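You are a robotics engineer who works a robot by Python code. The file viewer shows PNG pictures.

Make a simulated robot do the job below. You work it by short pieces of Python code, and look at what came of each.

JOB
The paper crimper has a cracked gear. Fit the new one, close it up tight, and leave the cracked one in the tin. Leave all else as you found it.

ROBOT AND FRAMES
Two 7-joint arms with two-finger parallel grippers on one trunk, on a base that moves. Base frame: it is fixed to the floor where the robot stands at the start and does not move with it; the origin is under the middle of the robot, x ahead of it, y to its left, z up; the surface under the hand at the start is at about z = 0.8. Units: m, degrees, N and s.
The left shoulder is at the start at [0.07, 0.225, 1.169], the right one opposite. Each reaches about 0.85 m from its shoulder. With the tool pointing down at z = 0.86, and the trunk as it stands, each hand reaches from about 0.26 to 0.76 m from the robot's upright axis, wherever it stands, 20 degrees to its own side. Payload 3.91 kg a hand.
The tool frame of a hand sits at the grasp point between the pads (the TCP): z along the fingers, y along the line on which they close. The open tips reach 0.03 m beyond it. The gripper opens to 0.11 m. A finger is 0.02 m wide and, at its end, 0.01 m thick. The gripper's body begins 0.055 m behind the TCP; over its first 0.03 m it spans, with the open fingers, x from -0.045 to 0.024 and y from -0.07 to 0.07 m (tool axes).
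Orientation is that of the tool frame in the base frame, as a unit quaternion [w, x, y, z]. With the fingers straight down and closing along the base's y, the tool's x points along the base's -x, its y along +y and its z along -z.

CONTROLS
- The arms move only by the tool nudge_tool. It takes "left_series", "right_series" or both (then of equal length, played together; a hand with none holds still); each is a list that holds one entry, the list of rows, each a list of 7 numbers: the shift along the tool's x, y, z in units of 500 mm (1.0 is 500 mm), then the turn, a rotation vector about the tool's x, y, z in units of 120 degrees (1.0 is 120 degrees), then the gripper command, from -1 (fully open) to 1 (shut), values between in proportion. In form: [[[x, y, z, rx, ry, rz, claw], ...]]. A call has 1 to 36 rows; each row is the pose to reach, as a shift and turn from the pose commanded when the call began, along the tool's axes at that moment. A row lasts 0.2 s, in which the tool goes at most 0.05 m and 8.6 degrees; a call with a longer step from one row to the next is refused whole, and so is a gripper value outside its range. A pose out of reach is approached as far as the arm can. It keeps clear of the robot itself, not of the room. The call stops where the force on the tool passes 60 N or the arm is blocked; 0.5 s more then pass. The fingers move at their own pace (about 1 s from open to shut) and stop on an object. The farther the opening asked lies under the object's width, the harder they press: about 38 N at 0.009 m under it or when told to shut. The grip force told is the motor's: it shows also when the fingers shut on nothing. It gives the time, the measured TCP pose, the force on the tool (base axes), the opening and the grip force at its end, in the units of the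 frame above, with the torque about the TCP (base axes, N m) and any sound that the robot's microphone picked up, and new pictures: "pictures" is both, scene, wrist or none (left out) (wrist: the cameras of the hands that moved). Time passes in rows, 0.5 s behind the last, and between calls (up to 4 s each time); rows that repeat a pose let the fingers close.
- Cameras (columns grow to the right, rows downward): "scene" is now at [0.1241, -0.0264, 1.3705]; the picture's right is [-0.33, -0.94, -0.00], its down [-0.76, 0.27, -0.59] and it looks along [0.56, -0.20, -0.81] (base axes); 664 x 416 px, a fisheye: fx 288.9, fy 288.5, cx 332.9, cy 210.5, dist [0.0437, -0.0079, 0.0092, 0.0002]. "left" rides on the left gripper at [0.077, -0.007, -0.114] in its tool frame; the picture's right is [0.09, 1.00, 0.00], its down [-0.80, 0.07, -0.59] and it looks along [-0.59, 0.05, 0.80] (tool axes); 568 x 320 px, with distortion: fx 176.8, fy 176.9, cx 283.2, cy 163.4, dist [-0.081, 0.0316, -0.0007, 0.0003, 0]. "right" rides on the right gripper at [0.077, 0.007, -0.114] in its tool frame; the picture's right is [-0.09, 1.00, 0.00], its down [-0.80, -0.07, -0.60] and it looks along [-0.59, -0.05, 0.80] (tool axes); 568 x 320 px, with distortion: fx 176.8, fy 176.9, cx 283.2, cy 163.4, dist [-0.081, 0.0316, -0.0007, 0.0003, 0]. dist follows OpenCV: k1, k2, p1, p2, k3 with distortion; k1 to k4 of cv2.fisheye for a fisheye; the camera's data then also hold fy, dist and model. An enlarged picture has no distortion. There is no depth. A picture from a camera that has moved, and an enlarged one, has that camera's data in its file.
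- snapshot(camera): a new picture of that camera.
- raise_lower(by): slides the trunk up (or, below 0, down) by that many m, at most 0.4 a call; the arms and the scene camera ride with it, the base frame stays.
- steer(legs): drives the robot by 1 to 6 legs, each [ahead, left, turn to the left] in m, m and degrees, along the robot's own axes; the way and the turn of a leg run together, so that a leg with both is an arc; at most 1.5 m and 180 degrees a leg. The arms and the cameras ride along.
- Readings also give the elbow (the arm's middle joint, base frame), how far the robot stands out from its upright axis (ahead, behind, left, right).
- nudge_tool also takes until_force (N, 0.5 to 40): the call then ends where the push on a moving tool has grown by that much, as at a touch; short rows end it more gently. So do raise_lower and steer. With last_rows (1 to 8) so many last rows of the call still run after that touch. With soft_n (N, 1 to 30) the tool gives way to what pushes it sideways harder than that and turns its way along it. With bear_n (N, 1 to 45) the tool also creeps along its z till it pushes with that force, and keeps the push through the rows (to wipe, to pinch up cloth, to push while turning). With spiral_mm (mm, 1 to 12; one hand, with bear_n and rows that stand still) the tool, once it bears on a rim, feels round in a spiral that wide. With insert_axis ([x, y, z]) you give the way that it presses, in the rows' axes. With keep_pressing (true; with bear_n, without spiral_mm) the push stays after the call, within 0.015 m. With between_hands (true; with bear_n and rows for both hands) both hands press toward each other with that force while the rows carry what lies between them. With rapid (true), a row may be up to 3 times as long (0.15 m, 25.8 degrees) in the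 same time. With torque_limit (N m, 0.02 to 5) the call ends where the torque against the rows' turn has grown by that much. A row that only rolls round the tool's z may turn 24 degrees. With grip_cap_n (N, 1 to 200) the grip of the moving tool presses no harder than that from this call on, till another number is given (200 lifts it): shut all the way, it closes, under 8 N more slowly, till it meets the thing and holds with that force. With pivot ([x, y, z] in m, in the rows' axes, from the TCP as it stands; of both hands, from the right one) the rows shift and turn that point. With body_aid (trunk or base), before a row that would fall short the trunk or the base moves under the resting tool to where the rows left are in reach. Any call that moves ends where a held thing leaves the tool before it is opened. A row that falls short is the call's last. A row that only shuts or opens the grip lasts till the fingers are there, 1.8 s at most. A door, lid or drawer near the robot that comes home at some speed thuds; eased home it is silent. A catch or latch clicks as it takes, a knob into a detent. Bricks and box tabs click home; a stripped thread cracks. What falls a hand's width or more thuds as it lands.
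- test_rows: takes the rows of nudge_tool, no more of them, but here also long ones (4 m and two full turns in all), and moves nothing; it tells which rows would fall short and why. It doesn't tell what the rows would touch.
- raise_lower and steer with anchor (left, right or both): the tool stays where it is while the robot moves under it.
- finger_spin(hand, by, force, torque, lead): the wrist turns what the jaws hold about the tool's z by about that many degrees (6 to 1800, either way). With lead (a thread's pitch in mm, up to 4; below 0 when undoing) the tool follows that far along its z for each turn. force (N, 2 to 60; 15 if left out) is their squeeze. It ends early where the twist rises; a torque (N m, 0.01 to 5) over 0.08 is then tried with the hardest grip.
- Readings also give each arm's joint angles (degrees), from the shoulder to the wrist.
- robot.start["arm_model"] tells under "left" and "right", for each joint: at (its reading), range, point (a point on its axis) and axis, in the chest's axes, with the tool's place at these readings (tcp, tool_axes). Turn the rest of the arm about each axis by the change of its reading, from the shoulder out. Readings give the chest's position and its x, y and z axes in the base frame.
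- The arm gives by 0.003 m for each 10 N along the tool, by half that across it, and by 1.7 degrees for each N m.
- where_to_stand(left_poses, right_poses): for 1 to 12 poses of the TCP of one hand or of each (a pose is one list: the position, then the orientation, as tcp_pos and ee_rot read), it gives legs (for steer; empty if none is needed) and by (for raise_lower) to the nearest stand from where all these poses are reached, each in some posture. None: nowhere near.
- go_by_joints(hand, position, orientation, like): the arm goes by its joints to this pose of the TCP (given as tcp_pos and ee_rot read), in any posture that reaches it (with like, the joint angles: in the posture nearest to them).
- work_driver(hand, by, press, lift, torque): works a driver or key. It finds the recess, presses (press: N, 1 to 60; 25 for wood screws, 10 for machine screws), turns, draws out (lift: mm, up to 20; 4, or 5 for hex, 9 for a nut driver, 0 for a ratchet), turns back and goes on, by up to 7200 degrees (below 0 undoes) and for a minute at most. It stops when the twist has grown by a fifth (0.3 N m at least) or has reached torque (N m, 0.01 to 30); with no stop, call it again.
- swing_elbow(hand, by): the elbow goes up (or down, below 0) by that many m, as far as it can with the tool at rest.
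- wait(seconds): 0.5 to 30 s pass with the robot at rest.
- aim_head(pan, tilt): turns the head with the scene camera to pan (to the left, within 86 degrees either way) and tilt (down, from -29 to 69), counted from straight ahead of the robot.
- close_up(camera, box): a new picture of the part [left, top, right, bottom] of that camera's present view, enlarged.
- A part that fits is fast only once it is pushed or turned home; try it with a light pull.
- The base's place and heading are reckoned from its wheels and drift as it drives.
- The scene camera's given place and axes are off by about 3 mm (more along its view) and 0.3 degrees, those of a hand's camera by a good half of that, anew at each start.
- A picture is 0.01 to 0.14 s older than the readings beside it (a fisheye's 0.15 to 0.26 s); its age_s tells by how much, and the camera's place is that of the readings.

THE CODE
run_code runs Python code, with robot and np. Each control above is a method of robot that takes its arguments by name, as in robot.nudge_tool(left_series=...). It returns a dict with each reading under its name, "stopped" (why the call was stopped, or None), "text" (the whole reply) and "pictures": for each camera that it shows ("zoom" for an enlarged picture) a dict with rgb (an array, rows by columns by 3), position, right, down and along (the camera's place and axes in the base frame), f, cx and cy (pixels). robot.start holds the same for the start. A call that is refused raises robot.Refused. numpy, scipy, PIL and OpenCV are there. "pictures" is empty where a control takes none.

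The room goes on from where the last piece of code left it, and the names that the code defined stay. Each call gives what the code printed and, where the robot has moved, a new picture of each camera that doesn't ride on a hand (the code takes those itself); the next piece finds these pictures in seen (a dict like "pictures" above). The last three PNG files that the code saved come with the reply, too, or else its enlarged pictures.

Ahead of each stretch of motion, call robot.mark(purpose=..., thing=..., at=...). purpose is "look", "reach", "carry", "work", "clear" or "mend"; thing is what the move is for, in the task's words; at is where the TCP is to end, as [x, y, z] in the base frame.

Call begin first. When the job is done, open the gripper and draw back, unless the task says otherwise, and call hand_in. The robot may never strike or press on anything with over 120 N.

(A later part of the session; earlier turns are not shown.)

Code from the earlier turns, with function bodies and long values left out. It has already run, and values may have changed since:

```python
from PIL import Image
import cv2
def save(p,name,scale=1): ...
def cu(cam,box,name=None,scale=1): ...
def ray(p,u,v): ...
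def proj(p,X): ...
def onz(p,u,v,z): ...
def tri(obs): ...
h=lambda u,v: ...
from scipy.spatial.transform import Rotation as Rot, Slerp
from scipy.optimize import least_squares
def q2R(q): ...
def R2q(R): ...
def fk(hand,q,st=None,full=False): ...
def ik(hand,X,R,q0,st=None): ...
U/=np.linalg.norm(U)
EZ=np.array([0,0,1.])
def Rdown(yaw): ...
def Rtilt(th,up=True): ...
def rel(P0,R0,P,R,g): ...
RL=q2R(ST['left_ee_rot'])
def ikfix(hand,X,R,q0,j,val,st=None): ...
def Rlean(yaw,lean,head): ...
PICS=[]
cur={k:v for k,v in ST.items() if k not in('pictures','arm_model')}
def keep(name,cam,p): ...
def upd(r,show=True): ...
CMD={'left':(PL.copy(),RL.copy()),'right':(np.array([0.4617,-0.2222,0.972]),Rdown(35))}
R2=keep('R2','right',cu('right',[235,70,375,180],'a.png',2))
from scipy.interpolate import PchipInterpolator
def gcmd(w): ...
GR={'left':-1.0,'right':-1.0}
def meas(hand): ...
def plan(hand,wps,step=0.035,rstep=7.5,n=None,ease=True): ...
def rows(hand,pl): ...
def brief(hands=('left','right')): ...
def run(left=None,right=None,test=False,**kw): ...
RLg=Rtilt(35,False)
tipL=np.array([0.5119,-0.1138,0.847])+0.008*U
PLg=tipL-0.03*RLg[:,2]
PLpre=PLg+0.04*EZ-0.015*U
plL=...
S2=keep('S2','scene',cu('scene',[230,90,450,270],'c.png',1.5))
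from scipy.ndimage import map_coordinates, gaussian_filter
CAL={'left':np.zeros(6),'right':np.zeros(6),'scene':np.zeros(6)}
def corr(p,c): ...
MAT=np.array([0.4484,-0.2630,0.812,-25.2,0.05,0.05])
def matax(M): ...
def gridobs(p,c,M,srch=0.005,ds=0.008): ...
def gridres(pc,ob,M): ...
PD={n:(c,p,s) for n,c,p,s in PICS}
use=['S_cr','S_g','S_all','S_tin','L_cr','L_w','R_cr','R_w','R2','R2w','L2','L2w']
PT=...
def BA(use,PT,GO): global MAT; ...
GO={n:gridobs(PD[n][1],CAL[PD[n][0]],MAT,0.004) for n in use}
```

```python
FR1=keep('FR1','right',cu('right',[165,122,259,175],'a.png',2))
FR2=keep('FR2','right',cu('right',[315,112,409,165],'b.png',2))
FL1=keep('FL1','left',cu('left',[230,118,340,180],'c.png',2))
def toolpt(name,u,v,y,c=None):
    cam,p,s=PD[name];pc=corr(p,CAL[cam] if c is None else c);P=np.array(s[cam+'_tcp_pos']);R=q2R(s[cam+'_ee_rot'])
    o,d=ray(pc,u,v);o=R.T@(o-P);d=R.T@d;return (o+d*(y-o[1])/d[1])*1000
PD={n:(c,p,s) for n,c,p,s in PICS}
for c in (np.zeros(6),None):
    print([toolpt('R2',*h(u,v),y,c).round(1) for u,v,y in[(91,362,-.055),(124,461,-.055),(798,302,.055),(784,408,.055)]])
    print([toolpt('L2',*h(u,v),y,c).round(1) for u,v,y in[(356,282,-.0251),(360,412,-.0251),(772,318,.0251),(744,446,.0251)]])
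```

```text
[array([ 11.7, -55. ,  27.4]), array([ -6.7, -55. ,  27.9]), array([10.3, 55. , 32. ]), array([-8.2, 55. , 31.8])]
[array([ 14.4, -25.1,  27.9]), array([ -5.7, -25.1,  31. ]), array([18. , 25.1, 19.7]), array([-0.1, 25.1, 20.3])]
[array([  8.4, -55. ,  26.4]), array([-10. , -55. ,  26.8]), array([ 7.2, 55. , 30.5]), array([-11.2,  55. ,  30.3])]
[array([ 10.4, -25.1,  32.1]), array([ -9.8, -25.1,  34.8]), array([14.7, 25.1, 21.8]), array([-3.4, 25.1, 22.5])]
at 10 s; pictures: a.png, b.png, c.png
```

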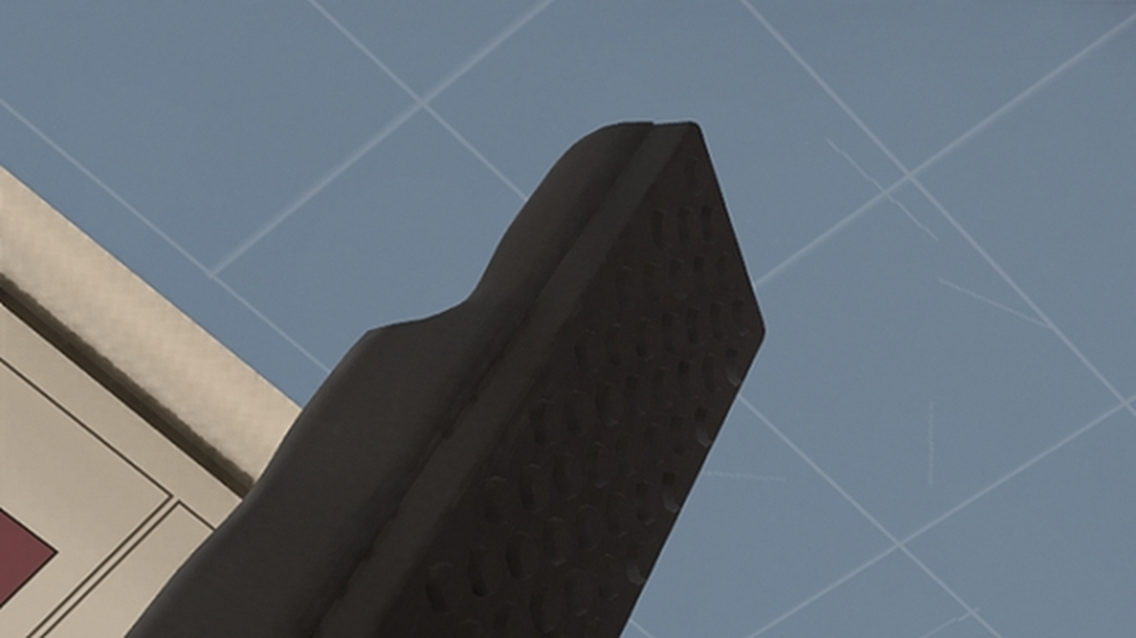

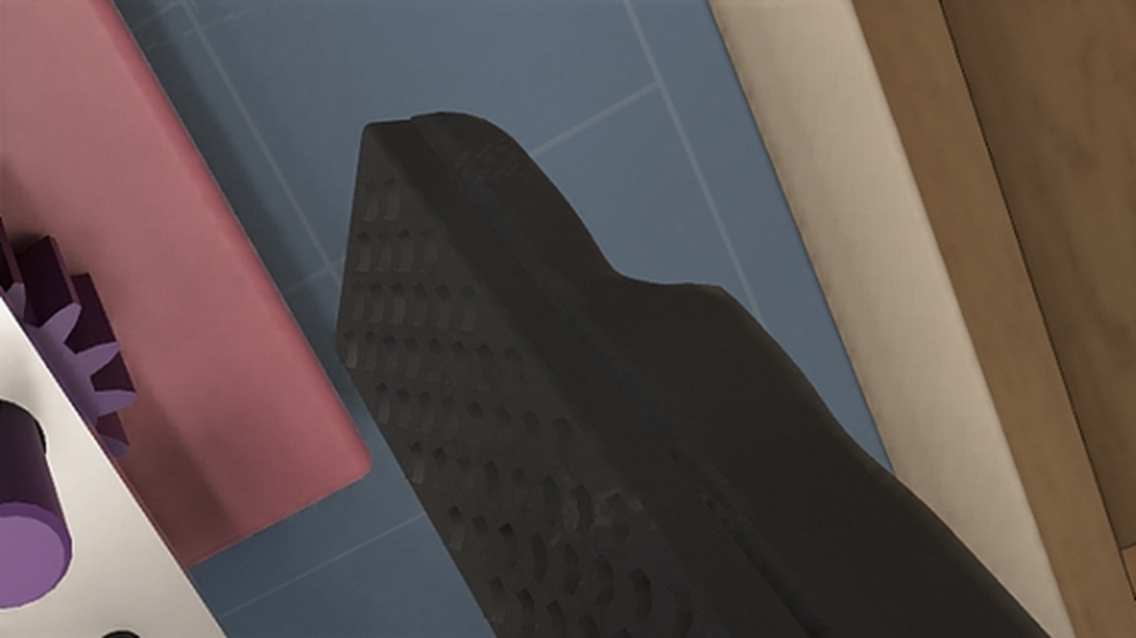

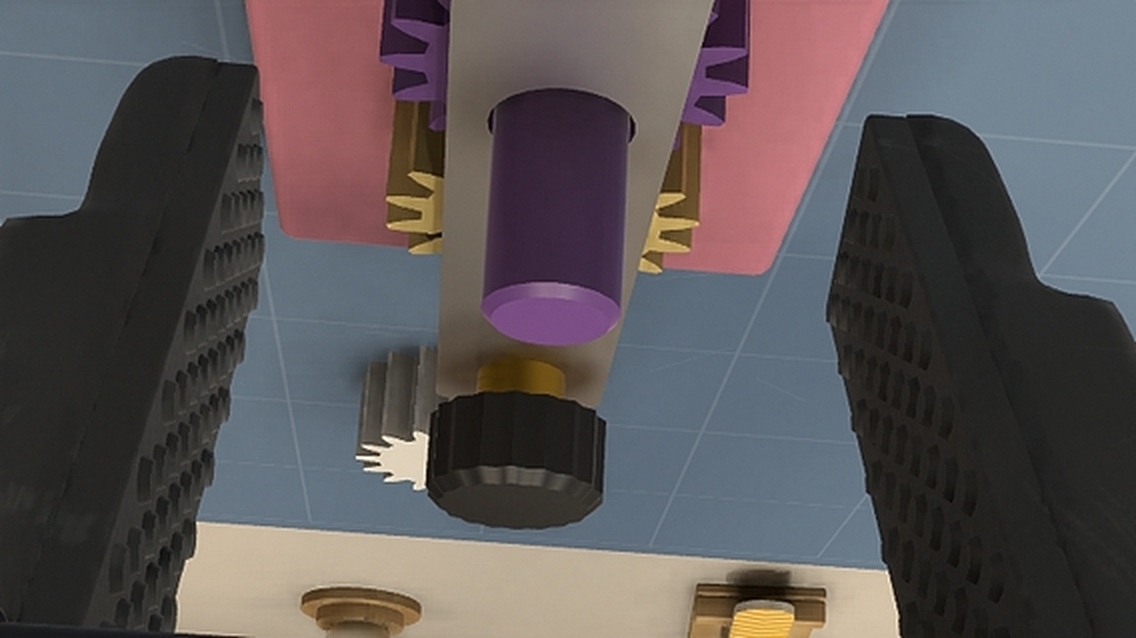

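```python
FING=[('FR1',*h(697,123),1,-1),('FR1',*h(766,331),-1,-1),('FR2',*h(365,124),1,1),('FR2',*h(336,346),-1,1),
      ('FL1',*h(257,66),1,-1),('FL1',*h(264,243),-1,-1),('FL1',*h(867,116),1,1),('FL1',*h(827,298),-1,1)]
def BA(use,PT,GO):
    global MAT
    cams=list(CAL);grp=sorted({(PD[n][0],PD[n][2]['clock']) for n in use});pn=list(PT)
    x0=np.r_[np.concatenate([CAL[c] for c in cams]),MAT,9.3,0,29.6,np.zeros(6*len(grp)),np.concatenate([tri([(PD[n][1],u,v) for n,u,v in PT[k]])[0] for k in pn])]
    def f(x,rep=False):
        C=x[:18].reshape(3,6);M=x[18:24];fg=x[24:27];G=x[27:27+6*len(grp)].reshape(-1,6);P=x[27+6*len(grp):].reshape(-1,3)
        r=[(C/np.array([[1.2,1.2,2.5]+[.15]*3,[1.2,1.2,2.5]+[.15]*3,[2.5,2.5,4]+[.3]*3])).ravel(),(G/np.array([.15]*3+[.03]*3)).ravel(),(fg-[9.5,0,29.6])/[.5,.3,.4]]
        pcs={n:corr(PD[n][1],C[cams.index(PD[n][0])]+G[grp.index((PD[n][0],PD[n][2]['clock']))]) for n in use}
        for n,u,v,sx,sy in FING:
            cam,p,s=PD[n];X=np.array(s[cam+'_tcp_pos'])+q2R(s[cam+'_ee_rot'])@np.array([sx*fg[0],sy*(s[cam+'_grip_width']*500+fg[1]),fg[2]])/1000
            e=proj(corr(p,C[cams.index(cam)]),X)-[u,v];r.append(e/1.2)
            if rep: print(n,e.round(1),end=' ')
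        for n in use:
            if len(GO[n]):
                e=gridres(pcs[n],GO[n],M);r.append(0.6*np.sign(e)*np.sqrt(np.log1p((e/0.4)**2)))
                if rep: print(n,len(e),np.median(abs(e)).round(3),end='; ')
        for i,k in enumerate(pn):
            e=np.array([(proj(pcs[n],P[i])-[u,v]) for n,u,v in PT[k]]);r.append(e.ravel()/1.0)
            if rep: print(k,P[i],e.round(1).tolist())
        if rep: print(C,M,fg,sep='\n')
        return np.concatenate(r)
    s=least_squares(f,x0,x_scale='jac');f(s.x,True)
    for i,c in enumerate(cams): CAL[c]=s.x[6*i:6*i+6]
    MAT=s.x[18:24];return dict(zip(pn,s.x[27+6*len(grp):].reshape(-1,3)))
PT['nut']=[('S_cr',505.5,258.5),('L_cr',*h(289,282)),('R2',*h(440,257)),('L2',*h(531,581))]
W=BA(use,PT,GO)
def C(n): 
    for nn,c,p,s in PICS[::-1]:
        if nn==n: return corr(p,CAL[c])
U=W['nut']-W['pinL'];U[2]=0;print(np.linalg.norm(U));U/=np.linalg.norm(U);V=np.cross(EZ,U);print(U,np.degrees(np.arctan2(V[1],V[0])))
O=W['pinL'].copy();O[2]=0
def uvz(X): d=X-O;return (np.array([d@U,d@V,d[2]])*1000).round(1)
for k in W: print(k,uvz(W[k]))
print('hole',uvz(tri([(C('R2'),*h(677,561)),(C('L2'),*h(587,184))])[0]))
for z in(0.856,0.857):
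  print('plate',[uvz(onz(C('R2'),*h(u,v),z)) for u,v in[(737,566),(656,606),(365,217),(459,149)]],[uvz(onz(C('L2'),*h(u,v),z)) for u,v in[(492,121),(693,138)]])
print('base',uvz(tri([(C('R2'),*h(545,33)),(C('L2'),*h(374,400))])[0]),uvz(tri([(C('R2'),*h(284,236)),(C('L2'),*h(704,426))])[0]))
for u,v in[(666,297),(723,332),(758,391),(766,455),(411,459),(426,522),(464,574)]:
    X=onz(C('R2n'),*h(u,v),0.849);d=X-W['axle'];print(uvz(X),np.hypot(*d[:2]).round(4),np.degrees(np.arctan2(d[1],d[0])).round(1),(np.degrees(np.arctan2(d[1],d[0]))%22.5).round(1))
def onu(p,u,v,uu):
    o,d=ray(p,u,v);return o+d*(uu-(o-O)@U)/(d@U)
print('plate bottom',uvz(onu(C('L2'),*h(593,91),-0.0115)),uvz(onu(C('L2'),*h(592,130),-0.0115)))
print('nut knurl',uvz(onu(C('FL1'),*h(519,391),0.1195-0.014)),uvz(onu(C('FL1'),*h(517,467),0.1195-0.014)),uvz(onu(C('FL1'),*h(521,360),0.1195-0.007)),[uvz(onu(C('FL1'),*h(u,v),0.1195)) for u,v in[(477,375),(566,381),(429,450),(606,460)]])
```

```text
FR1 [0.7 1.3] FR1 [-0.6 -2.2] FR2 [ 0.4 -0. ] FR2 [ 0.9 -3.3] FL1 [1.1 0.4] FL1 [-0.9  7.4] FL1 [-1.8 -1.9] FL1 [-0.3 -0.3] S_cr 240 0.098; S_g 212 0.088; S_all 498 0.104; S_tin 92 0.146; L_cr 227 0.086; L_w 273 0.065; R_cr 321 0.061; R_w 193 0.142; R2 123 0.089; R2w 288 0.081; L2 107 0.112; L2w 122 0.078; pinL [ 0.5137 -0.1126  0.8628] [[-0.0, 0.2], [-0.6, -1.4], [0.5, 0.6], [-0.0, 0.4], [0.5, -0.2]]
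purple [ 0.4965 -0.1484  0.8824] [[-0.4, -0.7], [-0.8, -0.6], [0.1, -0.1], [-0.1, -0.6]]
axle [ 0.4801 -0.1846  0.8594] [[-0.5, 0.4], [-0.4, -0.8], [-0.8, 0.7]]
nut [ 0.4628 -0.2204  0.879 ] [[0.5, -0.8], [0.5, -1.3], [0.2, 0.6], [0.1, -0.5]]
gear [ 0.403  -0.3238  0.8336] [[-0.2, -0.2], [-0.4, -0.3], [0.2, -0.2]]
[[-0.681   3.2699  5.501   0.1811 -0.3169  0.348 ]
 [ 1.3527  1.058  -0.3999 -0.1461 -0.1697  0.2634]
 [-2.9838 -0.134  -2.095   0.0048  0.0425  0.1673]]
[  0.4456  -0.2565   0.8133 -25.2523   0.0496   0.0497]
[ 9.1813  0.5255 29.9449]
0.11916542209504047
[-0.4266 -0.9044  0.    ] -25.25101737349533
pinL [  0.    0.  862.8]
purple [ 39.7  -0.3 882.4]
axle [ 79.4   0.3 859.4]
nut [119.2   0.  879. ]
gear [238.3 -10.  833.6]
hole [ -0.3  -0.3 858.3]
plate [array([-14. , -13.6, 856. ]), array([-14. ,  13.1, 856. ]), array([130.6,  13.1, 856. ]), array([130.6, -13.4, 856. ])] [array([ -9. , -13.9, 856. ]), array([ -9.3,  13.4, 856. ])]
plate [array([-13.1, -13.8, 857. ]), array([-13.1,  12.8, 857. ]), array([130.8,  12.9, 857. ]), array([130.8, -13.5, 857. ])] [array([-10.3, -13.9, 857. ]), array([-10.5,  13.1, 857. ])]
base [134.4 -41.2 829.7] [132.8  40.9 830.2]
[ 90.9 -18.5 849. ] 0.0221 -173.8 6.2
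[ 83.3 -21.9 849. ] 0.0226 164.6 7.1
[ 74.3 -21.7 849. ] 0.0226 141.7 6.7
[ 66.3 -18.4 849. ] 0.0228 119.8 7.3
[ 91.3  18.  849. ] 0.0213 -59.1 8.4
[ 83.1  21.4 849. ] 0.0214 -35.2 9.8
[ 74.2  21.6 849. ] 0.0219 -11.5 11.0
plate bottom [-11.5  -0.7 851.7] [-11.5  -0.6 857.9]
nut knurl [105.5  -0.7 865.9] [105.5  -0.4 878. ] [112.5  -0.4 858. ] [array([119.5,  -7. , 858.2]), array([119.5,   7.2, 858.1]), array([119.5, -13.7, 871.4]), array([119.5,  14.1, 870.9])]
at 10 s; pictures: none, as the robot has not moved
```

```python
FING=[f for f in FING if not(f[0]=='FL1' and f[3]==-1 and f[4]==-1)]
W=BA(use,PT,GO)
U=W['nut']-W['pinL'];U[2]=0;print(np.linalg.norm(U));U/=np.linalg.norm(U);V=np.cross(EZ,U);print(U,np.degrees(np.arctan2(V[1],V[0])))
O=W['pinL'].copy();O[2]=0
for k in W: print(k,uvz(W[k]))
print('hole',uvz(tri([(C('R2'),*h(677,561)),(C('L2'),*h(587,184))])[0]))
for z in(0.857,0.858):
  print('plate',[uvz(onz(C('R2'),*h(u,v),z)) for u,v in[(737,566),(656,606),(365,217),(459,149)]],[uvz(onz(C('L2'),*h(u,v),z)) for u,v in[(492,121),(693,138),(479,500),(596,505)]])
for u,v in[(666,297),(723,332),(758,391),(766,455),(411,459),(426,522),(464,574)]:
    X=onz(C('R2n'),*h(u,v),0.850);d=X-W['axle'];print(uvz(X),np.hypot(*d[:2]).round(4),np.degrees(np.arctan2(d[1],d[0])).round(1),(np.degrees(np.arctan2(d[1],d[0]))%22.5).round(1))
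for n in('L_cr','L2','R_cr','R2'):
    cam,p,s=PD[n];R=q2R(s[cam+'_ee_rot']);print(n,R.T@(p['position']-s[cam+'_tcp_pos']),R.T@p['along'],R.T@p['right'])
```

```text
FR1 [0.1 0.3] FR1 [-0.3 -0.6] FR2 [ 0.7 -1.2] FR2 [ 0.8 -1.7] FL1 [0.9 1.7] FL1 [-1.9 -0.6] FL1 [-0.8  3.2] S_cr 240 0.099; S_g 212 0.088; S_all 498 0.104; S_tin 92 0.145; L_cr 227 0.078; L_w 273 0.062; R_cr 321 0.054; R_w 193 0.136; R2 123 0.087; R2w 288 0.076; L2 107 0.116; L2w 122 0.081; pinL [ 0.5137 -0.1126  0.8624] [[-0.1, 0.2], [-0.5, -1.3], [0.5, 0.6], [-0.1, 0.4], [0.4, -0.2]]
purple [ 0.4965 -0.1484  0.882 ] [[-0.5, -0.7], [-0.8, -0.5], [-0.0, -0.3], [-0.2, -0.6]]
axle [ 0.48   -0.1845  0.8591] [[-0.5, 0.4], [-0.4, -0.7], [-0.8, 0.6]]
nut [ 0.4628 -0.2204  0.8786] [[0.5, -0.7], [0.5, -1.1], [0.2, 0.5], [0.0, -0.4]]
gear [ 0.4029 -0.3238  0.8333] [[-0.2, -0.3], [-0.4, -0.3], [0.2, -0.2]]
[[-0.615   2.7414  5.7409  0.1606 -0.3264  0.3592]
 [ 1.3498  1.028  -0.1961 -0.1276 -0.1681  0.2668]
 [-2.9937  0.1295 -1.8698  0.0063  0.0435  0.1677]]
[  0.4456  -0.2565   0.813  -25.2529   0.0496   0.0497]
[ 9.4064  0.4724 29.9342]
0.11918217706146593
[-0.4268 -0.9044  0.    ] -25.26255920132904
pinL [  0.    0.  862.4]
purple [ 39.7  -0.3 882. ]
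axle [ 79.4   0.3 859.1]
nut [119.2  -0.  878.6]
gear [238.3 -10.  833.3]
hole [ -0.4  -0.2 857.9]
plate [array([-12.9, -13.8, 857. ]), array([-12.9,  12.8, 857. ]), array([130.8,  12.9, 857. ]), array([130.8, -13.5, 857. ])] [array([-10.8, -13.8, 857. ]), array([-11.1,  13.1, 857. ]), array([126.8, -13.2, 857. ]), array([124.4,  14.6, 857. ])]
plate [array([-12.1, -13.9, 858. ]), array([-12. ,  12.5, 858. ]), array([131.1,  12.6, 858. ]), array([131.1, -13.6, 858. ])] [array([-12.1, -13.8, 858. ]), array([-12.4,  12.8, 858. ]), array([124.2, -13.2, 858. ]), array([121.9,  14.4, 858. ])]
[ 91.4 -18.6 850. ] 0.0224 -172.9 7.1
[ 83.8 -22.  850. ] 0.0227 165.8 8.3
[ 74.9 -21.8 850. ] 0.0225 143.1 8.1
[ 66.9 -18.5 850. ] 0.0225 121.1 8.6
[ 91.7  17.7 850. ] 0.0214 -60.5 7.0
[ 83.6  21.1 850. ] 0.0212 -36.6 8.4
[ 74.8  21.3 850. ] 0.0215 -12.7 9.8
L_cr [ 0.0765 -0.0064 -0.1148] [-0.591   0.0506  0.8051] [0.0876 0.9961 0.0018]
L2 [ 0.079  -0.0063 -0.1142] [-0.5912  0.0541  0.8047] [ 0.089   0.996  -0.0015]
R_cr [ 0.075   0.0091 -0.1132] [-0.5915 -0.0543  0.8044] [-0.0889  0.996   0.0018]
R2 [ 0.0758  0.0052 -0.1137] [-0.5915 -0.0513  0.8047] [-0.0853  0.9964  0.0008]
at 10 s; pictures: none, as the robot has not moved
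```

```python
def mount(cam):
    sg=1 if cam=='right' else -1
    Z=Rot.from_euler('z',5.0*sg,degrees=True).as_matrix();a=np.radians(36.4)
    B=Z@np.c_[[0,1,0],[-np.cos(a),0,-np.sin(a)],[-np.sin(a),0,np.cos(a)]]
    return Z@np.array([0.0772,0,-0.114]),B
def intool(p,cam,c=None):
    t,B=mount(cam);q=dict(p);q['position']=t;q['right'],q['down'],q['along']=B.T;return corr(q,CAL[cam] if c is None else c)
def camtcp(p,cam):
    t,B=mount(cam);pc=corr(p,np.zeros(6));R=np.c_[pc['right'],pc['down'],pc['along']]@B.T;return pc['position']-R@t,R
GC={}
def BA(use,PT,GO,gs=(0.3,0.05),sp=None):
    global MAT,GC
    cams=list(CAL);grp=sorted({(PD[n][0],PD[n][2]['clock']) for n in use});pn=list(PT)
    x0=np.r_[np.concatenate([CAL[c] for c in cams]),MAT,9.3,0,29.6,np.zeros(6*len(grp)),np.concatenate([tri([(PD[n][1],u,v) for n,u,v in PT[k]])[0] for k in pn])]
    def f(x,rep=False):
        C=x[:18].reshape(3,6);M=x[18:24];fg=x[24:27];G=x[27:27+6*len(grp)].reshape(-1,6);P=x[27+6*len(grp):].reshape(-1,3)
        r=[(C/np.array([[1.2,1.2,2.5]+[.15]*3,[1.2,1.2,2.5]+[.15]*3,[2.5,2.5,4]+[.3]*3])).ravel(),(G/np.array([gs[0]]*3+[gs[1]]*3)).ravel(),(fg-[9.5,0,29.6])/[.5,.3,.4]]
        if sp: r.append((M[4:]-sp)/1e-5)
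        pcs={n:corr(PD[n][1],C[cams.index(PD[n][0])]+G[grp.index((PD[n][0],PD[n][2]['clock']))]) for n in use}
        for n,u,v,sx,sy in FING:
            cam,p,s=PD[n];X=np.array([sx*fg[0],sy*(s[cam+'_grip_width']*500+fg[1]),fg[2]])/1000
            e=proj(intool(p,cam,C[cams.index(cam)]),X)-[u,v];r.append(e/1.2)
            if rep: print(n,e.round(1),end=' ')
        for n in use:
            if len(GO[n]):
                e=gridres(pcs[n],GO[n],M);r.append(0.6*np.sign(e)*np.sqrt(np.log1p((e/0.4)**2)))
                if rep: print(n,len(e),np.median(abs(e)).round(3),end='; ')
        for i,k in enumerate(pn):
            e=np.array([(proj(pcs[n],P[i])-[u,v]) for n,u,v in PT[k]]);r.append(e.ravel()/1.0)
            if rep: print(k,P[i],e.round(1).tolist())
        if rep: print(C,M,fg,grp,G.round(2),sep='\n')
        return np.concatenate(r)
    s=least_squares(f,x0,x_scale='jac');f(s.x,True);print('cost',s.cost)
    for i,c in enumerate(cams): CAL[c]=s.x[6*i:6*i+6]
    GC=dict(zip(grp,s.x[27:27+6*len(grp)].reshape(-1,6)))
    MAT=s.x[18:24];return dict(zip(pn,s.x[27+6*len(grp):].reshape(-1,3)))
W=BA(use,PT,GO)
W=BA(use,PT,GO,gs=(1.2,0.12),sp=0.05)
for n in('L_cr','L2','R_cr','R2'):
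    cam,p,s=PD[n];print(n,'read',s[cam+'_tcp_pos'],'cam',camtcp(p,cam)[0],'fit',camtcp(corr(p,GC[(cam,s['clock'])]),cam)[0])
print(CMD)
R3=keep('R3','right',cu('right',[235,70,375,180]));print(R3['position'],R2['position'],R3['along'],R2['along'],S2['position'],S2['along'])
```

```text
FR1 [0.2 0.4] FR1 [-0.9 -0.9] FR2 [0.  0.7] FR2 [ 0.  -0.6] FL1 [ 0.8 -0. ] FL1 [-0.9 -1.3] FL1 [-0.2  2.3] S_cr 240 0.096; S_g 212 0.091; S_all 498 0.105; S_tin 92 0.143; L_cr 227 0.027; L_w 273 0.053; R_cr 321 0.048; R_w 193 0.131; R2 123 0.071; R2w 288 0.056; L2 107 0.049; L2w 122 0.066; pinL [ 0.5146 -0.1123  0.861 ] [[-0.0, -0.1], [-0.4, -0.7], [0.2, 0.7], [-0.2, 0.1], [-0.1, -0.3]]
purple [ 0.4975 -0.1484  0.8806] [[-0.3, -0.9], [-0.6, 0.2], [-0.1, -0.7], [-0.7, -0.6]]
axle [ 0.4809 -0.1847  0.8578] [[-0.5, 0.2], [-0.4, -0.4], [-0.6, 0.3]]
nut [ 0.4639 -0.2208  0.8773] [[0.5, -1.0], [0.5, -0.5], [0.2, -0.0], [-0.4, -0.5]]
gear [ 0.4043 -0.325   0.8317] [[-0.3, -0.3], [-0.4, -0.3], [0.3, -0.2]]
[[-0.175   1.1521  4.9683  0.039  -0.1246  0.1515]
 [-0.4357  2.0351  0.5586 -0.063  -0.0121  0.0599]
 [-1.3612  0.5086 -2.9378  0.0167 -0.1211 -0.066 ]]
[  0.4468  -0.2571   0.8114 -24.9595   0.0498   0.0499]
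[ 9.3467  0.4428 29.7261]
[('left', 0.0), ('left', 10.1), ('right', 0.0), ('right', 5.5), ('scene', 0.0)]
[[-0.09 -0.17 -0.1   0.02  0.03 -0.  ]
 [ 0.2  -0.06  0.08  0.01 -0.04  0.02]
 [-0.11  0.21 -0.08 -0.03  0.01 -0.03]
 [ 0.31  0.03  0.13  0.02  0.01  0.03]
 [-0.02  0.01 -0.02  0.   -0.   -0.  ]]
cost 56.66571448734244
FR1 [0.4 0.5] FR1 [-0.7 -0.9] FR2 [0.2 1. ] FR2 [ 0.1 -0.4] FL1 [ 0.9 -0.3] FL1 [-0.9 -1.3] FL1 [-0.2  2.1] S_cr 240 0.097; S_g 212 0.097; S_all 498 0.108; S_tin 92 0.14; L_cr 227 0.025; L_w 273 0.048; R_cr 321 0.051; R_w 193 0.126; R2 123 0.055; R2w 288 0.04; L2 107 0.058; L2w 122 0.05; pinL [ 0.5149 -0.1123  0.8605] [[0.0, -0.2], [-0.2, -0.6], [0.0, 0.7], [-0.3, 0.1], [-0.3, -0.3]]
purple [ 0.4977 -0.1484  0.8802] [[-0.3, -1.0], [-0.4, 0.4], [-0.3, -0.7], [-0.9, -0.6]]
axle [ 0.4811 -0.1847  0.8575] [[-0.5, 0.2], [-0.4, -0.4], [-0.5, 0.2]]
nut [ 0.4641 -0.221   0.877 ] [[0.5, -1.1], [0.6, -0.4], [0.2, -0.1], [-0.6, -0.5]]
gear [ 0.4044 -0.3255  0.8312] [[-0.3, -0.3], [-0.4, -0.3], [0.2, -0.3]]
[[-0.2724  1.1151  4.433  -0.0207 -0.0863  0.112 ]
 [-0.421   2.0695  0.3131 -0.0589 -0.022   0.0429]
 [-0.999   0.8233 -3.672   0.0447 -0.1221 -0.0813]]
[  0.4469  -0.2574   0.8108 -24.929    0.05     0.05  ]
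[ 9.3597  0.521  29.7164]
[('left', 0.0), ('left', 10.1), ('right', 0.0), ('right', 5.5), ('scene', 0.0)]
[[ 0.21 -0.35 -0.21  0.02  0.05  0.  ]
 [ 0.62 -0.42  0.13  0.04 -0.07  0.05]
 [-0.66  0.38 -0.36 -0.04  0.02 -0.05]
 [ 0.26  0.1   0.28  0.03 -0.01  0.01]
 [-0.23  0.19 -0.33  0.01 -0.02 -0.01]]
cost 53.50980962461744
L_cr read [0.4833, 0.0425, 1.0522] cam [0.4837 0.0427 1.053 ] fit [0.4832 0.043  1.0529]
L2 read [0.5207, -0.0907, 0.9147] cam [ 0.5221 -0.0894  0.9137] fit [ 0.5225 -0.0895  0.9131]
R_cr read [0.3514, -0.3721, 1.0595] cam [ 0.3533 -0.3701  1.0588] fit [ 0.3534 -0.3707  1.0594]
R2 read [0.4603, -0.2217, 0.972] cam [ 0.4621 -0.2223  0.9717] fit [ 0.4621 -0.222   0.9715]
{'left': (array([ 0.5221, -0.0918,  0.9116]), array([[ 0.3442,  0.9074, -0.241 ],
       [ 0.7433, -0.4202, -0.5205],
       [-0.5736,  0.    , -0.8192]])), 'right': (array([ 0.4617, -0.2222,  0.972 ]), array([[-0.8192, -0.5736,  0.    ],
       [-0.5736,  0.8192,  0.    ],
       [ 0.    ,  0.    , -1.    ]]))}
[ 0.3954 -0.2613  1.0859] [ 0.3955 -0.2612  1.0858] [ 0.5124  0.2991 -0.805 ] [ 0.5119  0.299  -0.8053] [ 0.1256 -0.0259  1.3695] [ 0.5558 -0.1957 -0.8079]
at 10 s; pictures: 078_zoom.png
```

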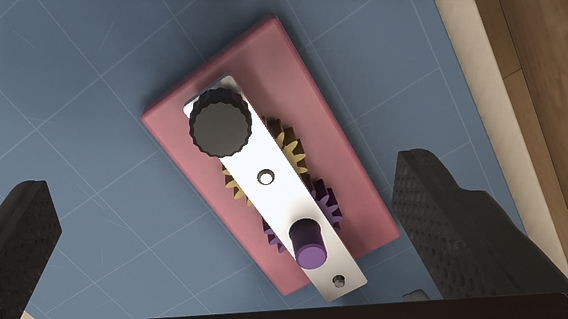

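```python
import io,contextlib
with contextlib.redirect_stdout(io.StringIO()): W=BA(use,PT,GO)
U=W['nut']-W['pinL'];U[2]=0;U/=np.linalg.norm(U);V=np.cross(EZ,U);O=W['pinL'].copy();O[2]=0
print('plate',[uvz(onz(C('R2'),*h(u,v),0.8565)) for u,v in[(737,566),(656,606),(365,217),(459,149)]],[uvz(onz(C('L2'),*h(u,v),0.8565)) for u,v in[(492,121),(693,138)]])
def pose(hand): return camtcp(robot.snapshot(camera=hand)['pictures'][hand],hand)
def sync(hand): CMD[hand]=pose(hand)
def err(hand,P=None,R=None):
    p,r=pose(hand);P=CMD[hand][0] if P is None else P;R=CMD[hand][1] if R is None else R
    print(' cam',hand,p,'err',((p-P)*1000).round(2),np.degrees(Rot.from_matrix(r@R.T).as_rotvec()).round(2));return p,r
sync('left');sync('right')
RLg=Rtilt(35,False);PLg=O+0.008*U-0.0002*V+0.8455*EZ-0.03*RLg[:,2]
Pn=np.r_[W['nut'][:2],0.892]
plL=plan('left',[(PLg,RLg,gcmd(0.038))],step=0.015,n=5)
plR=plan('right',[(Pn+0.022*EZ,Rdown(35),gcmd(0.042))],step=0.02,n=5)
t=run(left=plL,right=plR,test=True)
if 'every row' in t:
    run(left=plL,right=plR);err('left');err('right')
    L4=keep('L4','left',cu('left',[220,110,350,185],'a.png',2))
    R4=keep('R4','right',cu('right',[220,100,350,185],'b.png',2))
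    S4=keep('S4','scene',cu('scene',[260,130,410,250],'c.png',1.5))
```

```text
plate [array([-12.6, -13.3, 856.5]), array([-12.5,  13.3, 856.5]), array([131.4,  13.5, 856.5]), array([131.3, -12.8, 856.5])] [array([-11.9, -13.8, 856.5]), array([-12.3,  12.9, 856.5])]
5 every row is in reach
t 11.5 stopped: None | ["left joints allow a turn about the tool's z of: [250.0, -150.0]", "right joints allow a turn about the tool's z of: [60.0, -290.0]"]
  left [ 0.5158 -0.1067  0.8701] err mm [-2.5 -2.8  0. ] deg [-0.12 -0.05 -0.22] F [0.1, -0.2, 0.0] T [0.04, 0.03, 0.02] w 0.038 0.1 q [101.7, 3.1, -128.2, 70.6, -23.1, 43.6, 64.3]
  right [ 0.4635 -0.2204  0.9135] err mm [-0.4  0.4 -0.5] deg [ 0.07  0.14 -0.09] F [-0.5, -1.0, 0.4] T [-0.01, 0.01, -0.03] w 0.0419 0.1 q [121.2, 43.3, -128.6, 109.5, -67.6, 15.5, 116.6]
 cam left [ 0.5174 -0.1039  0.8709] err [-0.91 -0.02  0.81] [-0.14 -0.05 -0.3 ]
 cam right [ 0.4636 -0.2209  0.9141] err [-0.33 -0.14  0.06] [0.09 0.09 0.01]
at 12 s; pictures: scene, a.png, b.png, c.png
```

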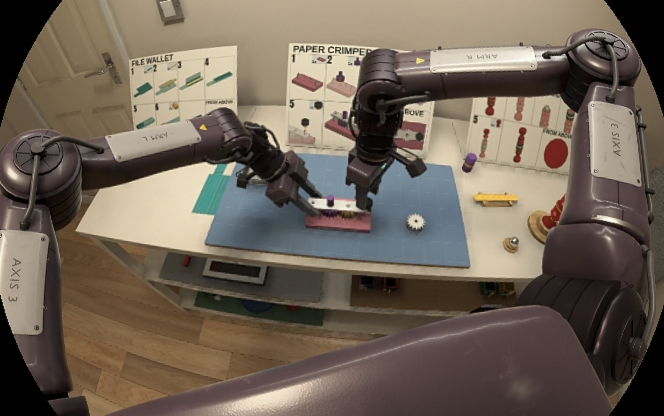

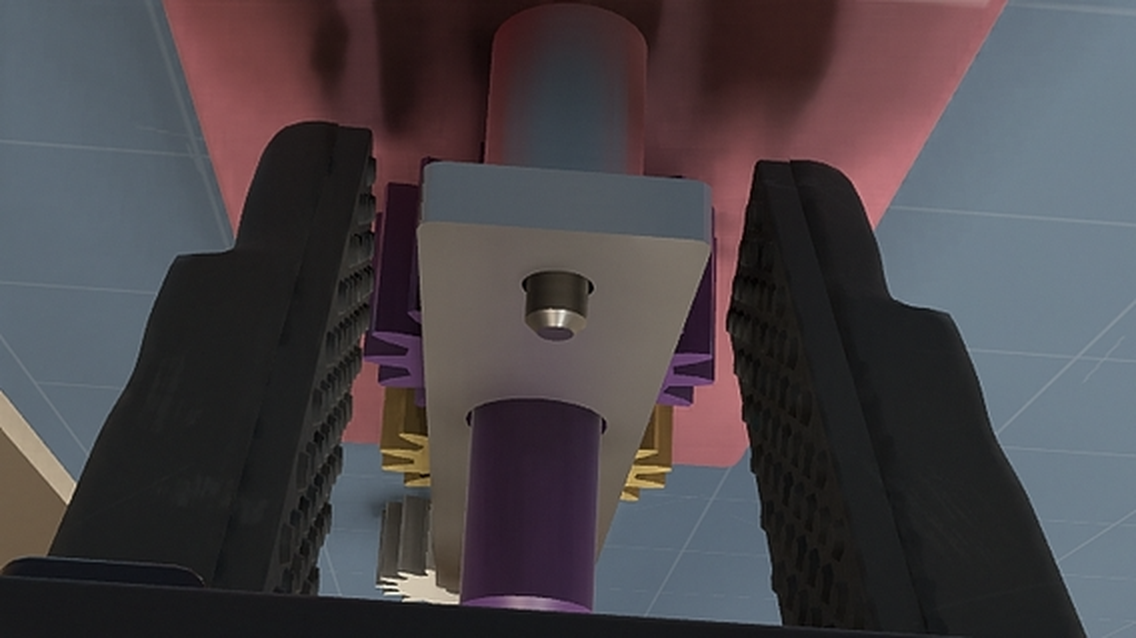

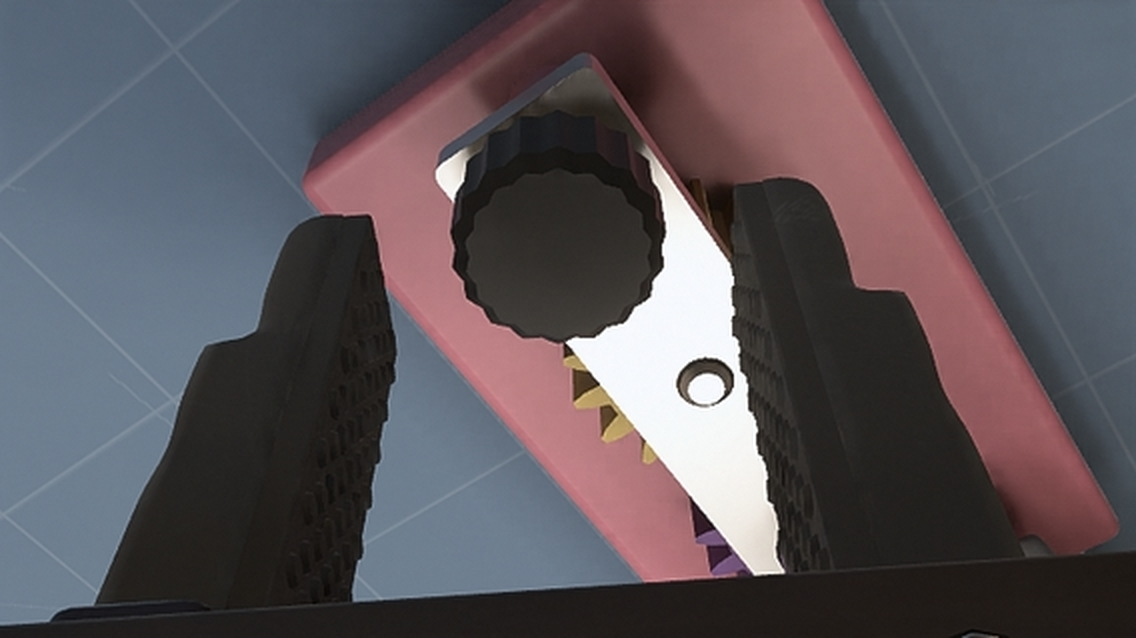

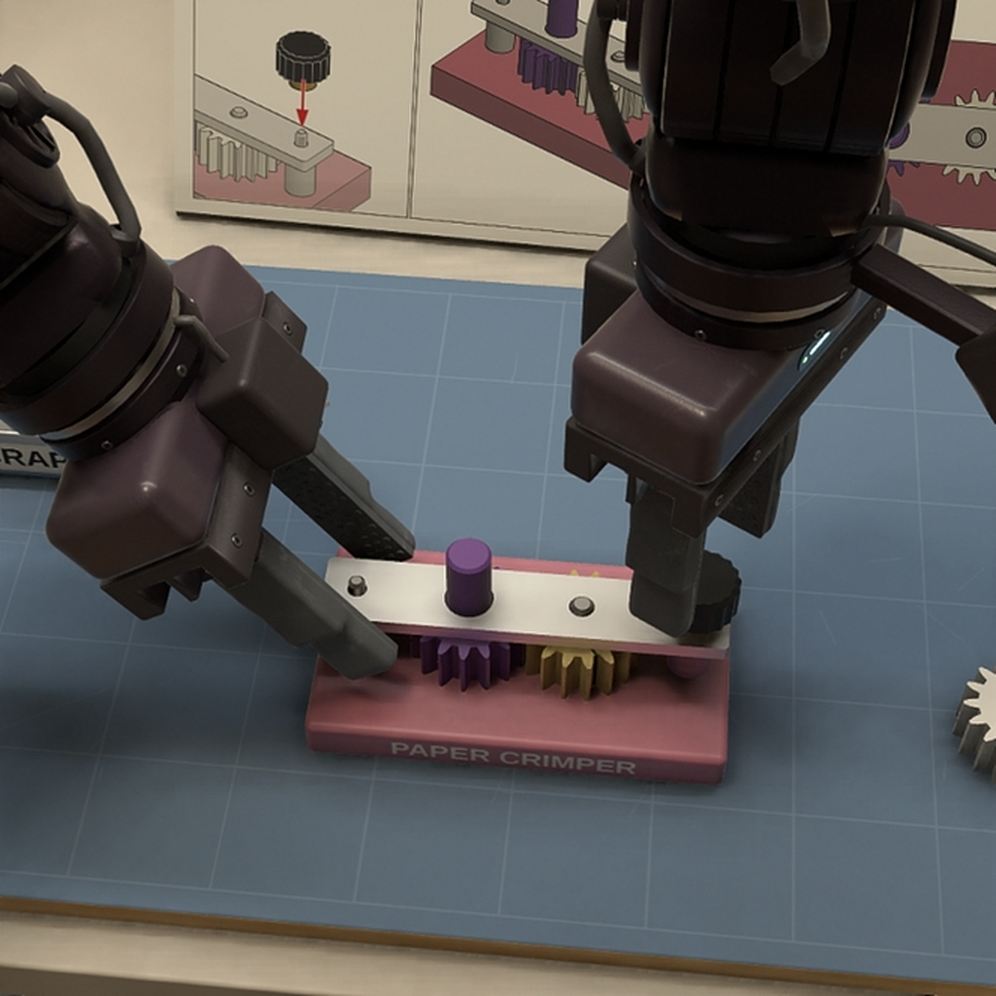

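```python
def edgefit(p,cen,rad,z,sign=0,angs=None,srch=0.0012,ch=None,show=False):
    """fit a level circle at height z to edges; returns centre, radius, rms"""
    g=p['rgb'].astype(float);g=g.mean(2) if ch is None else g@np.array(ch);g=gaussian_filter(g,0.6)
    c=np.array(cen[:2],float);r=rad
    for it in range(2):
        A=np.radians(np.arange(0,360,2.) if angs is None else np.array(angs,float));D=np.c_[np.cos(A),np.sin(A)];off=np.linspace(-srch,srch,61)
        G=np.concatenate([c+D[:,None]*(r+off)[None,:,None],np.full((len(A),61,1),z)],-1);uv=proj(p,G)
        pr=map_coordinates(g,[uv[...,1],uv[...,0]],order=3,mode='nearest');d=np.gradient(pr,axis=1);d=abs(d) if sign==0 else d*sign
        E=c+D*(r+off[d.argmax(1)])[:,None]
        s=least_squares(lambda x:(np.linalg.norm(E-x[:2],axis=1)-x[2])*1000,np.r_[c,r],loss='cauchy',f_scale=0.3 if rad>0.008 else 0.1,x_scale=1e-3);c=s.x[:2];r=s.x[2]
    return np.r_[c,z],round(r*1000,2),round(float(np.median(abs(s.fun))),3)
def overlay(p,curves,name,scale=2):
    im=np.array(Image.fromarray(p['rgb']).resize((p['rgb'].shape[1]*scale,p['rgb'].shape[0]*scale),Image.LANCZOS))
    for cv in curves:
        for u,v in (proj(p,np.atleast_2d(cv))+.5)*scale-.5: cv2.circle(im,(int(round(u*4)),int(round(v*4))),3,(0,255,0),-1,cv2.LINE_AA,2)
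    Image.fromarray(im).save(name)
def circ(c,r,z=None,n=48):
    A=np.linspace(0,2*np.pi,n,endpoint=False);return np.c_[c[0]+r*np.cos(A),c[1]+r*np.sin(A),np.full(n,c[2] if z is None else z)]
R4n=keep('R4n','right',cu('right',[240,103,334,156]))
for n in('R2n','R4n'):
    print(n,'axle top',edgefit(C(n),W['axle'],0.0025,0.8578,-1,srch=0.0008),'hole',edgefit(C(n),W['axle'],0.0043,0.8565,1,srch=0.0008))
pl=lambda z:np.array([O+u*U+v*V+z*EZ for u in np.linspace(-.012,.132,60) for v in(-.013,.013)]+[O+u*U+v*V+z*EZ for v in np.linspace(-.013,.013,14) for u in(-.012,.132)])
overlay(C('R4n'),[circ(W['nut'],0.0125),pl(0.8565),circ(W['axle'],0.0025,n=12)],'a.png')
overlay(C('L4'),[pl(0.8565),pl(0.8505)[-28:],circ(W['pinL'],0.0016,n=12),circ(W['pinL'],0.0034,0.8565,n=16),circ(W['purple'],0.0085,0.8565,n=24)],'b.png')
print([uvz(onz(C('L4'),*h(u,v),0.8565)) for u,v in[(418,235),(422,330),(432,520),(708,255),(682,335),(612,520)]])
print(uvz(pose('left')[0]+pose('left')[1][:,2]*0.018))
```

```text
R2n axle top (array([ 0.4813, -0.1846,  0.8578]), np.float64(2.83), 0.001) hole (array([ 0.4811, -0.1848,  0.8565]), np.float64(4.49), 0.026)
R4n axle top (array([ 0.4816, -0.1837,  0.8578]), np.float64(2.82), 0.018) hole (array([ 0.4813, -0.184 ,  0.8565]), np.float64(4.51), 0.016)
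[array([ -7.1, -14.6, 856.5]), array([ 15.3, -14.7, 856.5]), array([ 89.7, -14.7, 856.5]), array([ -7.2,  12.6, 856.5]), array([ 11.8,  12.9, 856.5]), array([ 83.4,  12.7, 856.5])]
[  1.6  -1.  856.2]
at 12 s; pictures: a.png, b.png
```

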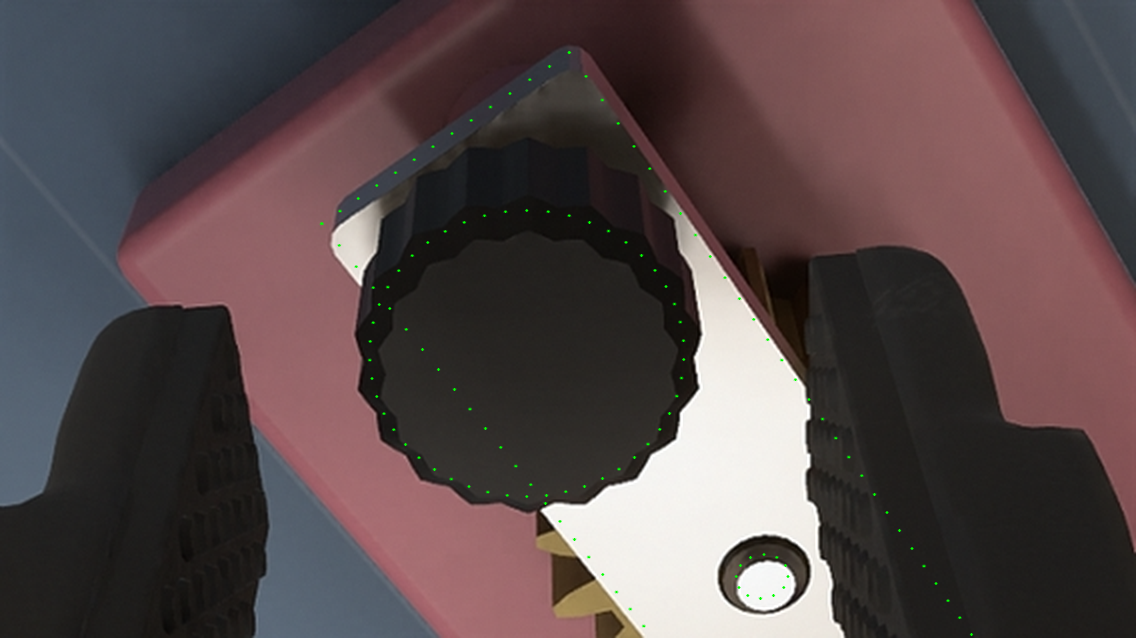

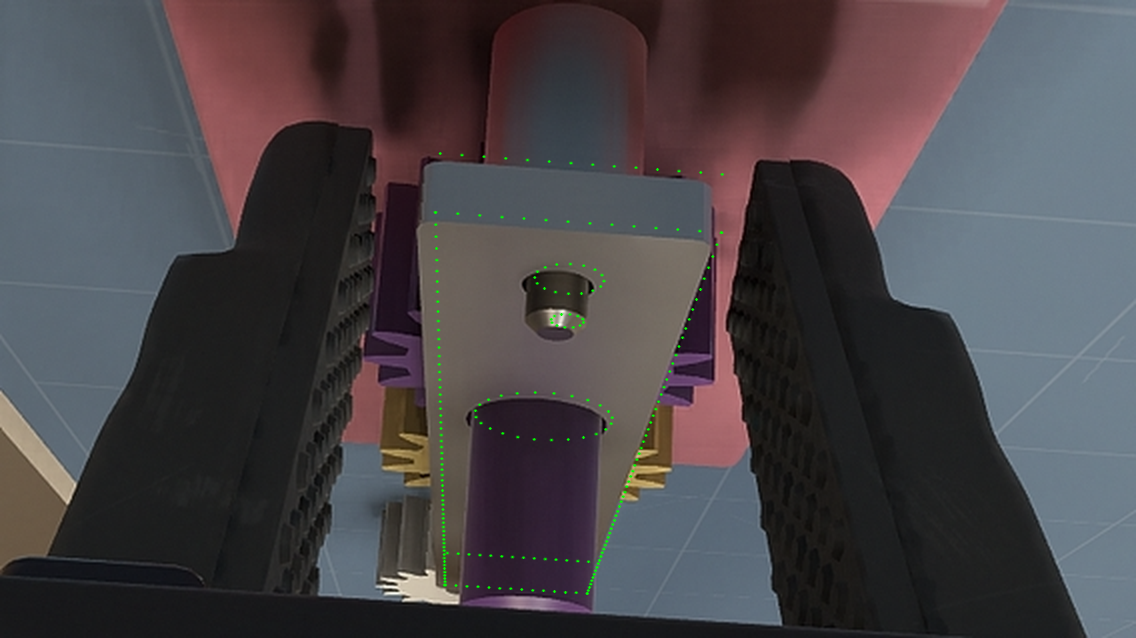

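```python
def wide(cam):
    return [cu(cam,b) for b in ([60,0,300,150],[270,0,510,150],[140,50,430,200])]
def addwide(tag,cam):
    ns=[]
    for i,p in enumerate(wide(cam)):
        n=f'{tag}w{i}';keep(n,cam,p);ns.append(n)
    return ns
new=addwide('L4','left')+addwide('R4','right')+['L4','R4']
PD={n:(c,p,s) for n,c,p,s in PICS}
for n in new: GO[n]=gridobs(PD[n][1],CAL[PD[n][0]],MAT,0.005)
use=use+new
PT['pinL'].append(('L4',*h(555.5,334)));PT['nut'].append(('R4',*h(559,253)));PT['axle'].append(('R4',*h(707,388)))
FING+= [('R4',*h(370,216),1,-1),('R4',*h(733,185),1,1),('L4',*h(371,130),1,-1),('L4',*h(758,161),1,1)]
W=BA(use,PT,GO,gs=(0.6,0.1))
for n in('L2','L4','R2','R4'):
    cam,p,s=PD[n];a=camtcp(corr(p,GC[(cam,s['clock'])]),cam);print(n,'read',s[cam+'_tcp_pos'],'cam',camtcp(p,cam)[0],'fit',a[0],np.degrees(Rot.from_matrix(a[1]@CMD[cam][1].T).as_rotvec()).round(2))
print(CMD['left'][0],CMD['right'][0]);Image.new('RGB',(8,8)).save('a.png')
```

```text
FR1 [-0.1  0.4] FR1 [-1.2 -1. ] FR2 [0.  0.8] FR2 [ 0.  -0.6] FL1 [ 0.1 -0.1] FL1 [-0.3 -1. ] FL1 [0.3 2.6] R4 [ 1.3 -0.1] R4 [-0.3  0.6] L4 [ 0.8 -0.4] L4 [-1.5 -0.7] S_cr 240 0.094; S_g 212 0.093; S_all 498 0.108; S_tin 92 0.14; L_cr 227 0.023; L_w 273 0.049; R_cr 321 0.048; R_w 193 0.133; R2 123 0.064; R2w 288 0.046; L2 107 0.048; L2w 122 0.046; L4w0 29 0.031; L4w1 109 0.046; L4w2 97 0.034; R4w0 182 0.031; R4w1 53 0.064; R4w2 170 0.028; L4 43 0.084; R4 34 0.115; pinL [ 0.5143 -0.1122  0.8616] [[0.1, -0.6], [-0.5, -0.6], [0.2, 0.9], [-0.2, 0.3], [-0.3, 0.5], [-0.2, -0.8]]
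purple [ 0.4973 -0.1482  0.8811] [[-0.3, -1.0], [-0.5, 0.3], [-0.3, -0.7], [-0.8, -0.6]]
axle [ 0.4805 -0.1843  0.8587] [[-0.8, 0.1], [-0.6, -0.5], [-0.1, 0.5], [-0.3, -0.3]]
nut [ 0.4637 -0.2204  0.8779] [[0.2, -1.1], [0.6, -0.4], [0.4, 0.1], [-0.7, -0.3], [-0.2, -0.3]]
gear [ 0.4042 -0.3247  0.8322] [[-0.3, -0.3], [-0.4, -0.3], [0.2, -0.3]]
[[-0.2319  1.0114  4.8053  0.0011 -0.0936  0.1049]
 [-0.3204  2.0988  0.2777 -0.0424 -0.0388  0.046 ]
 [-1.2483  0.4919 -3.0167  0.0196 -0.125  -0.0824]]
[  0.4466  -0.2569   0.8119 -24.9302   0.0498   0.0499]
[ 9.3574  0.5938 29.8088]
[('left', 0.0), ('left', 10.1), ('left', 11.5), ('right', 0.0), ('right', 5.5), ('right', 11.5), ('scene', 0.0)]
[[-0.08 -0.23 -0.48  0.04  0.04  0.02]
 [ 0.02  0.34  0.17  0.02 -0.07  0.04]
 [ 0.71 -0.52  0.46  0.01  0.04 -0.03]
 [ 0.02  0.34 -0.09 -0.05  0.05 -0.04]
 [ 0.61  0.28  0.21  0.02  0.03  0.02]
 [ 0.19 -0.18  0.04  0.01  0.01  0.01]
 [-0.07  0.03 -0.07  0.   -0.01 -0.01]]
cost 65.63076162786395
L2 read [0.5207, -0.0907, 0.9147] cam [ 0.5221 -0.0894  0.9137] fit [ 0.5219 -0.0896  0.9139] [0.22 0.09 0.38]
L4 read [0.5158, -0.1067, 0.8701] cam [ 0.5174 -0.1039  0.8709] fit [ 0.518  -0.1045  0.8702] [-0.12 -0.04 -0.25]
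R2 read [0.4603, -0.2217, 0.972] cam [ 0.4621 -0.2223  0.9717] fit [ 0.462  -0.2215  0.9717] [0.17 0.16 0.02]
R4 read [0.4635, -0.2204, 0.9135] cam [ 0.4636 -0.2209  0.9141] fit [ 0.4634 -0.2208  0.9139] [0.09 0.1  0.01]
[ 0.5183 -0.1039  0.8701] [ 0.4639 -0.2208  0.914 ]
at 12 s; pictures: a.png
```

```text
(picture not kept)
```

```python
U=W['nut']-W['pinL'];U[2]=0;U/=np.linalg.norm(U);V=np.cross(EZ,U);O=W['pinL'].copy();O[2]=0
def locate(cam,verbose=True):
    key=(cam,cur['clock'])
    ps=wide(cam) if cam!='scene' else [cu('scene',b) for b in([205,140,345,270],[335,150,475,275])]
    g=np.zeros(6)
    for srch in(0.005,0.003):
        obs=[gridobs(p,CAL[cam]+g,MAT,srch) for p in ps]
        def f(x):
            e=np.concatenate([gridres(corr(p,CAL[cam]+x),o,MAT) for p,o in zip(ps,obs) if len(o)])
            return np.r_[0.6*np.sign(e)*np.sqrt(np.log1p((e/0.3)**2)),x/np.array([.6]*3+[.1]*3)]
        s=least_squares(f,g);g=s.x
    GC[key]=g
    if verbose: print(' loc',cam,sum(map(len,obs)),g.round(2))
    if cam!='scene': return camtcp(corr(ps[0],g),cam)
LOC={}
def pose(hand):
    key=(hand,cur['clock'])
    if key not in LOC: LOC[key]=locate(hand)
    return LOC[key][0].copy(),LOC[key][1].copy()
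def C(n):
    for nn,c,p,s in PICS[::-1]:
        if nn==n: return corr(p,CAL[c]+GC.get((c,s['clock']),0))
sync('left');sync('right');print(CMD['left'][0],CMD['right'][0])
RLg=Rtilt(35,False);PLg=O+0.0083*U-0.0002*V+0.8457*EZ-0.03*RLg[:,2];Pn=np.r_[W['nut'][:2],0.8925]
plL=[(PLg,RLg,g) for g in(gcmd(0.033),gcmd(0.028),gcmd(0.022),1,1)]
plR=plan('right',[(Pn,Rdown(35),gcmd(0.036))],step=0.01,n=5)
robot.mark(purpose='reach',thing='top plate and thumb nut of the paper crimper',at=[float(a) for a in Pn])
run(left=plL,right=plR);err('left');err('right')
L5=keep('L5','left',cu('left',[220,110,350,185],'a.png',2))
R5=keep('R5','right',cu('right',[236,118,330,171]))
S5=keep('S5','scene',cu('scene',[280,160,390,250],'c.png',1.5))
overlay(C('R5'),[circ(W['nut'],0.0125),pl(0.857),circ(W['axle'],0.0028,n=12)],'b.png')
```

```text
loc left 224 [ 0.79 -0.63  0.43 -0.04  0.03 -0.05]
 loc right 421 [ 0.2  -0.13  0.12  0.02 -0.01  0.02]
[ 0.5181 -0.1045  0.8702] [ 0.4634 -0.2208  0.9139]
t 12.8 stopped: None | ["left joints allow a turn about the tool's z of: [250.0, -150.0]", "right joints allow a turn about the tool's z of: [60.0, -290.0]"]
  left [ 0.5169 -0.1053  0.8688] err mm [-1.  -1.2 -1.5] deg [0.13 0.15 0.08] F [2.3, 1.6, 0.0] T [0.0, -0.03, 0.03] w 0.0263 37.3 q [101.9, 3.4, -128.0, 71.1, -23.4, 43.2, 64.7]
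  right [ 0.4629 -0.2195  0.8924] err mm [-0.8  0.9 -0.1] deg [-0.11 -0.03  0.02] F [0.0, -0.1, 0.4] T [0.02, 0.01, -0.01] w 0.036 0.0 q [117.5, 43.4, -127.8, 108.8, -66.6, 12.4, 116.6]
 loc left 210 [ 0.54 -0.4  -0.47 -0.02 -0.    0.01]
 cam left [ 0.5177 -0.1039  0.8695] err [-0.24  0.14 -0.82] [-0.03  0.02  0.23]
 loc right 366 [-0.8  -0.28 -0.14  0.04  0.11 -0.04]
 cam right [ 0.4641 -0.2192  0.8929] err [0.37 1.24 0.4 ] [-0.05 -0.24 -0.03]
at 13 s; pictures: scene, a.png, c.png, b.png
```

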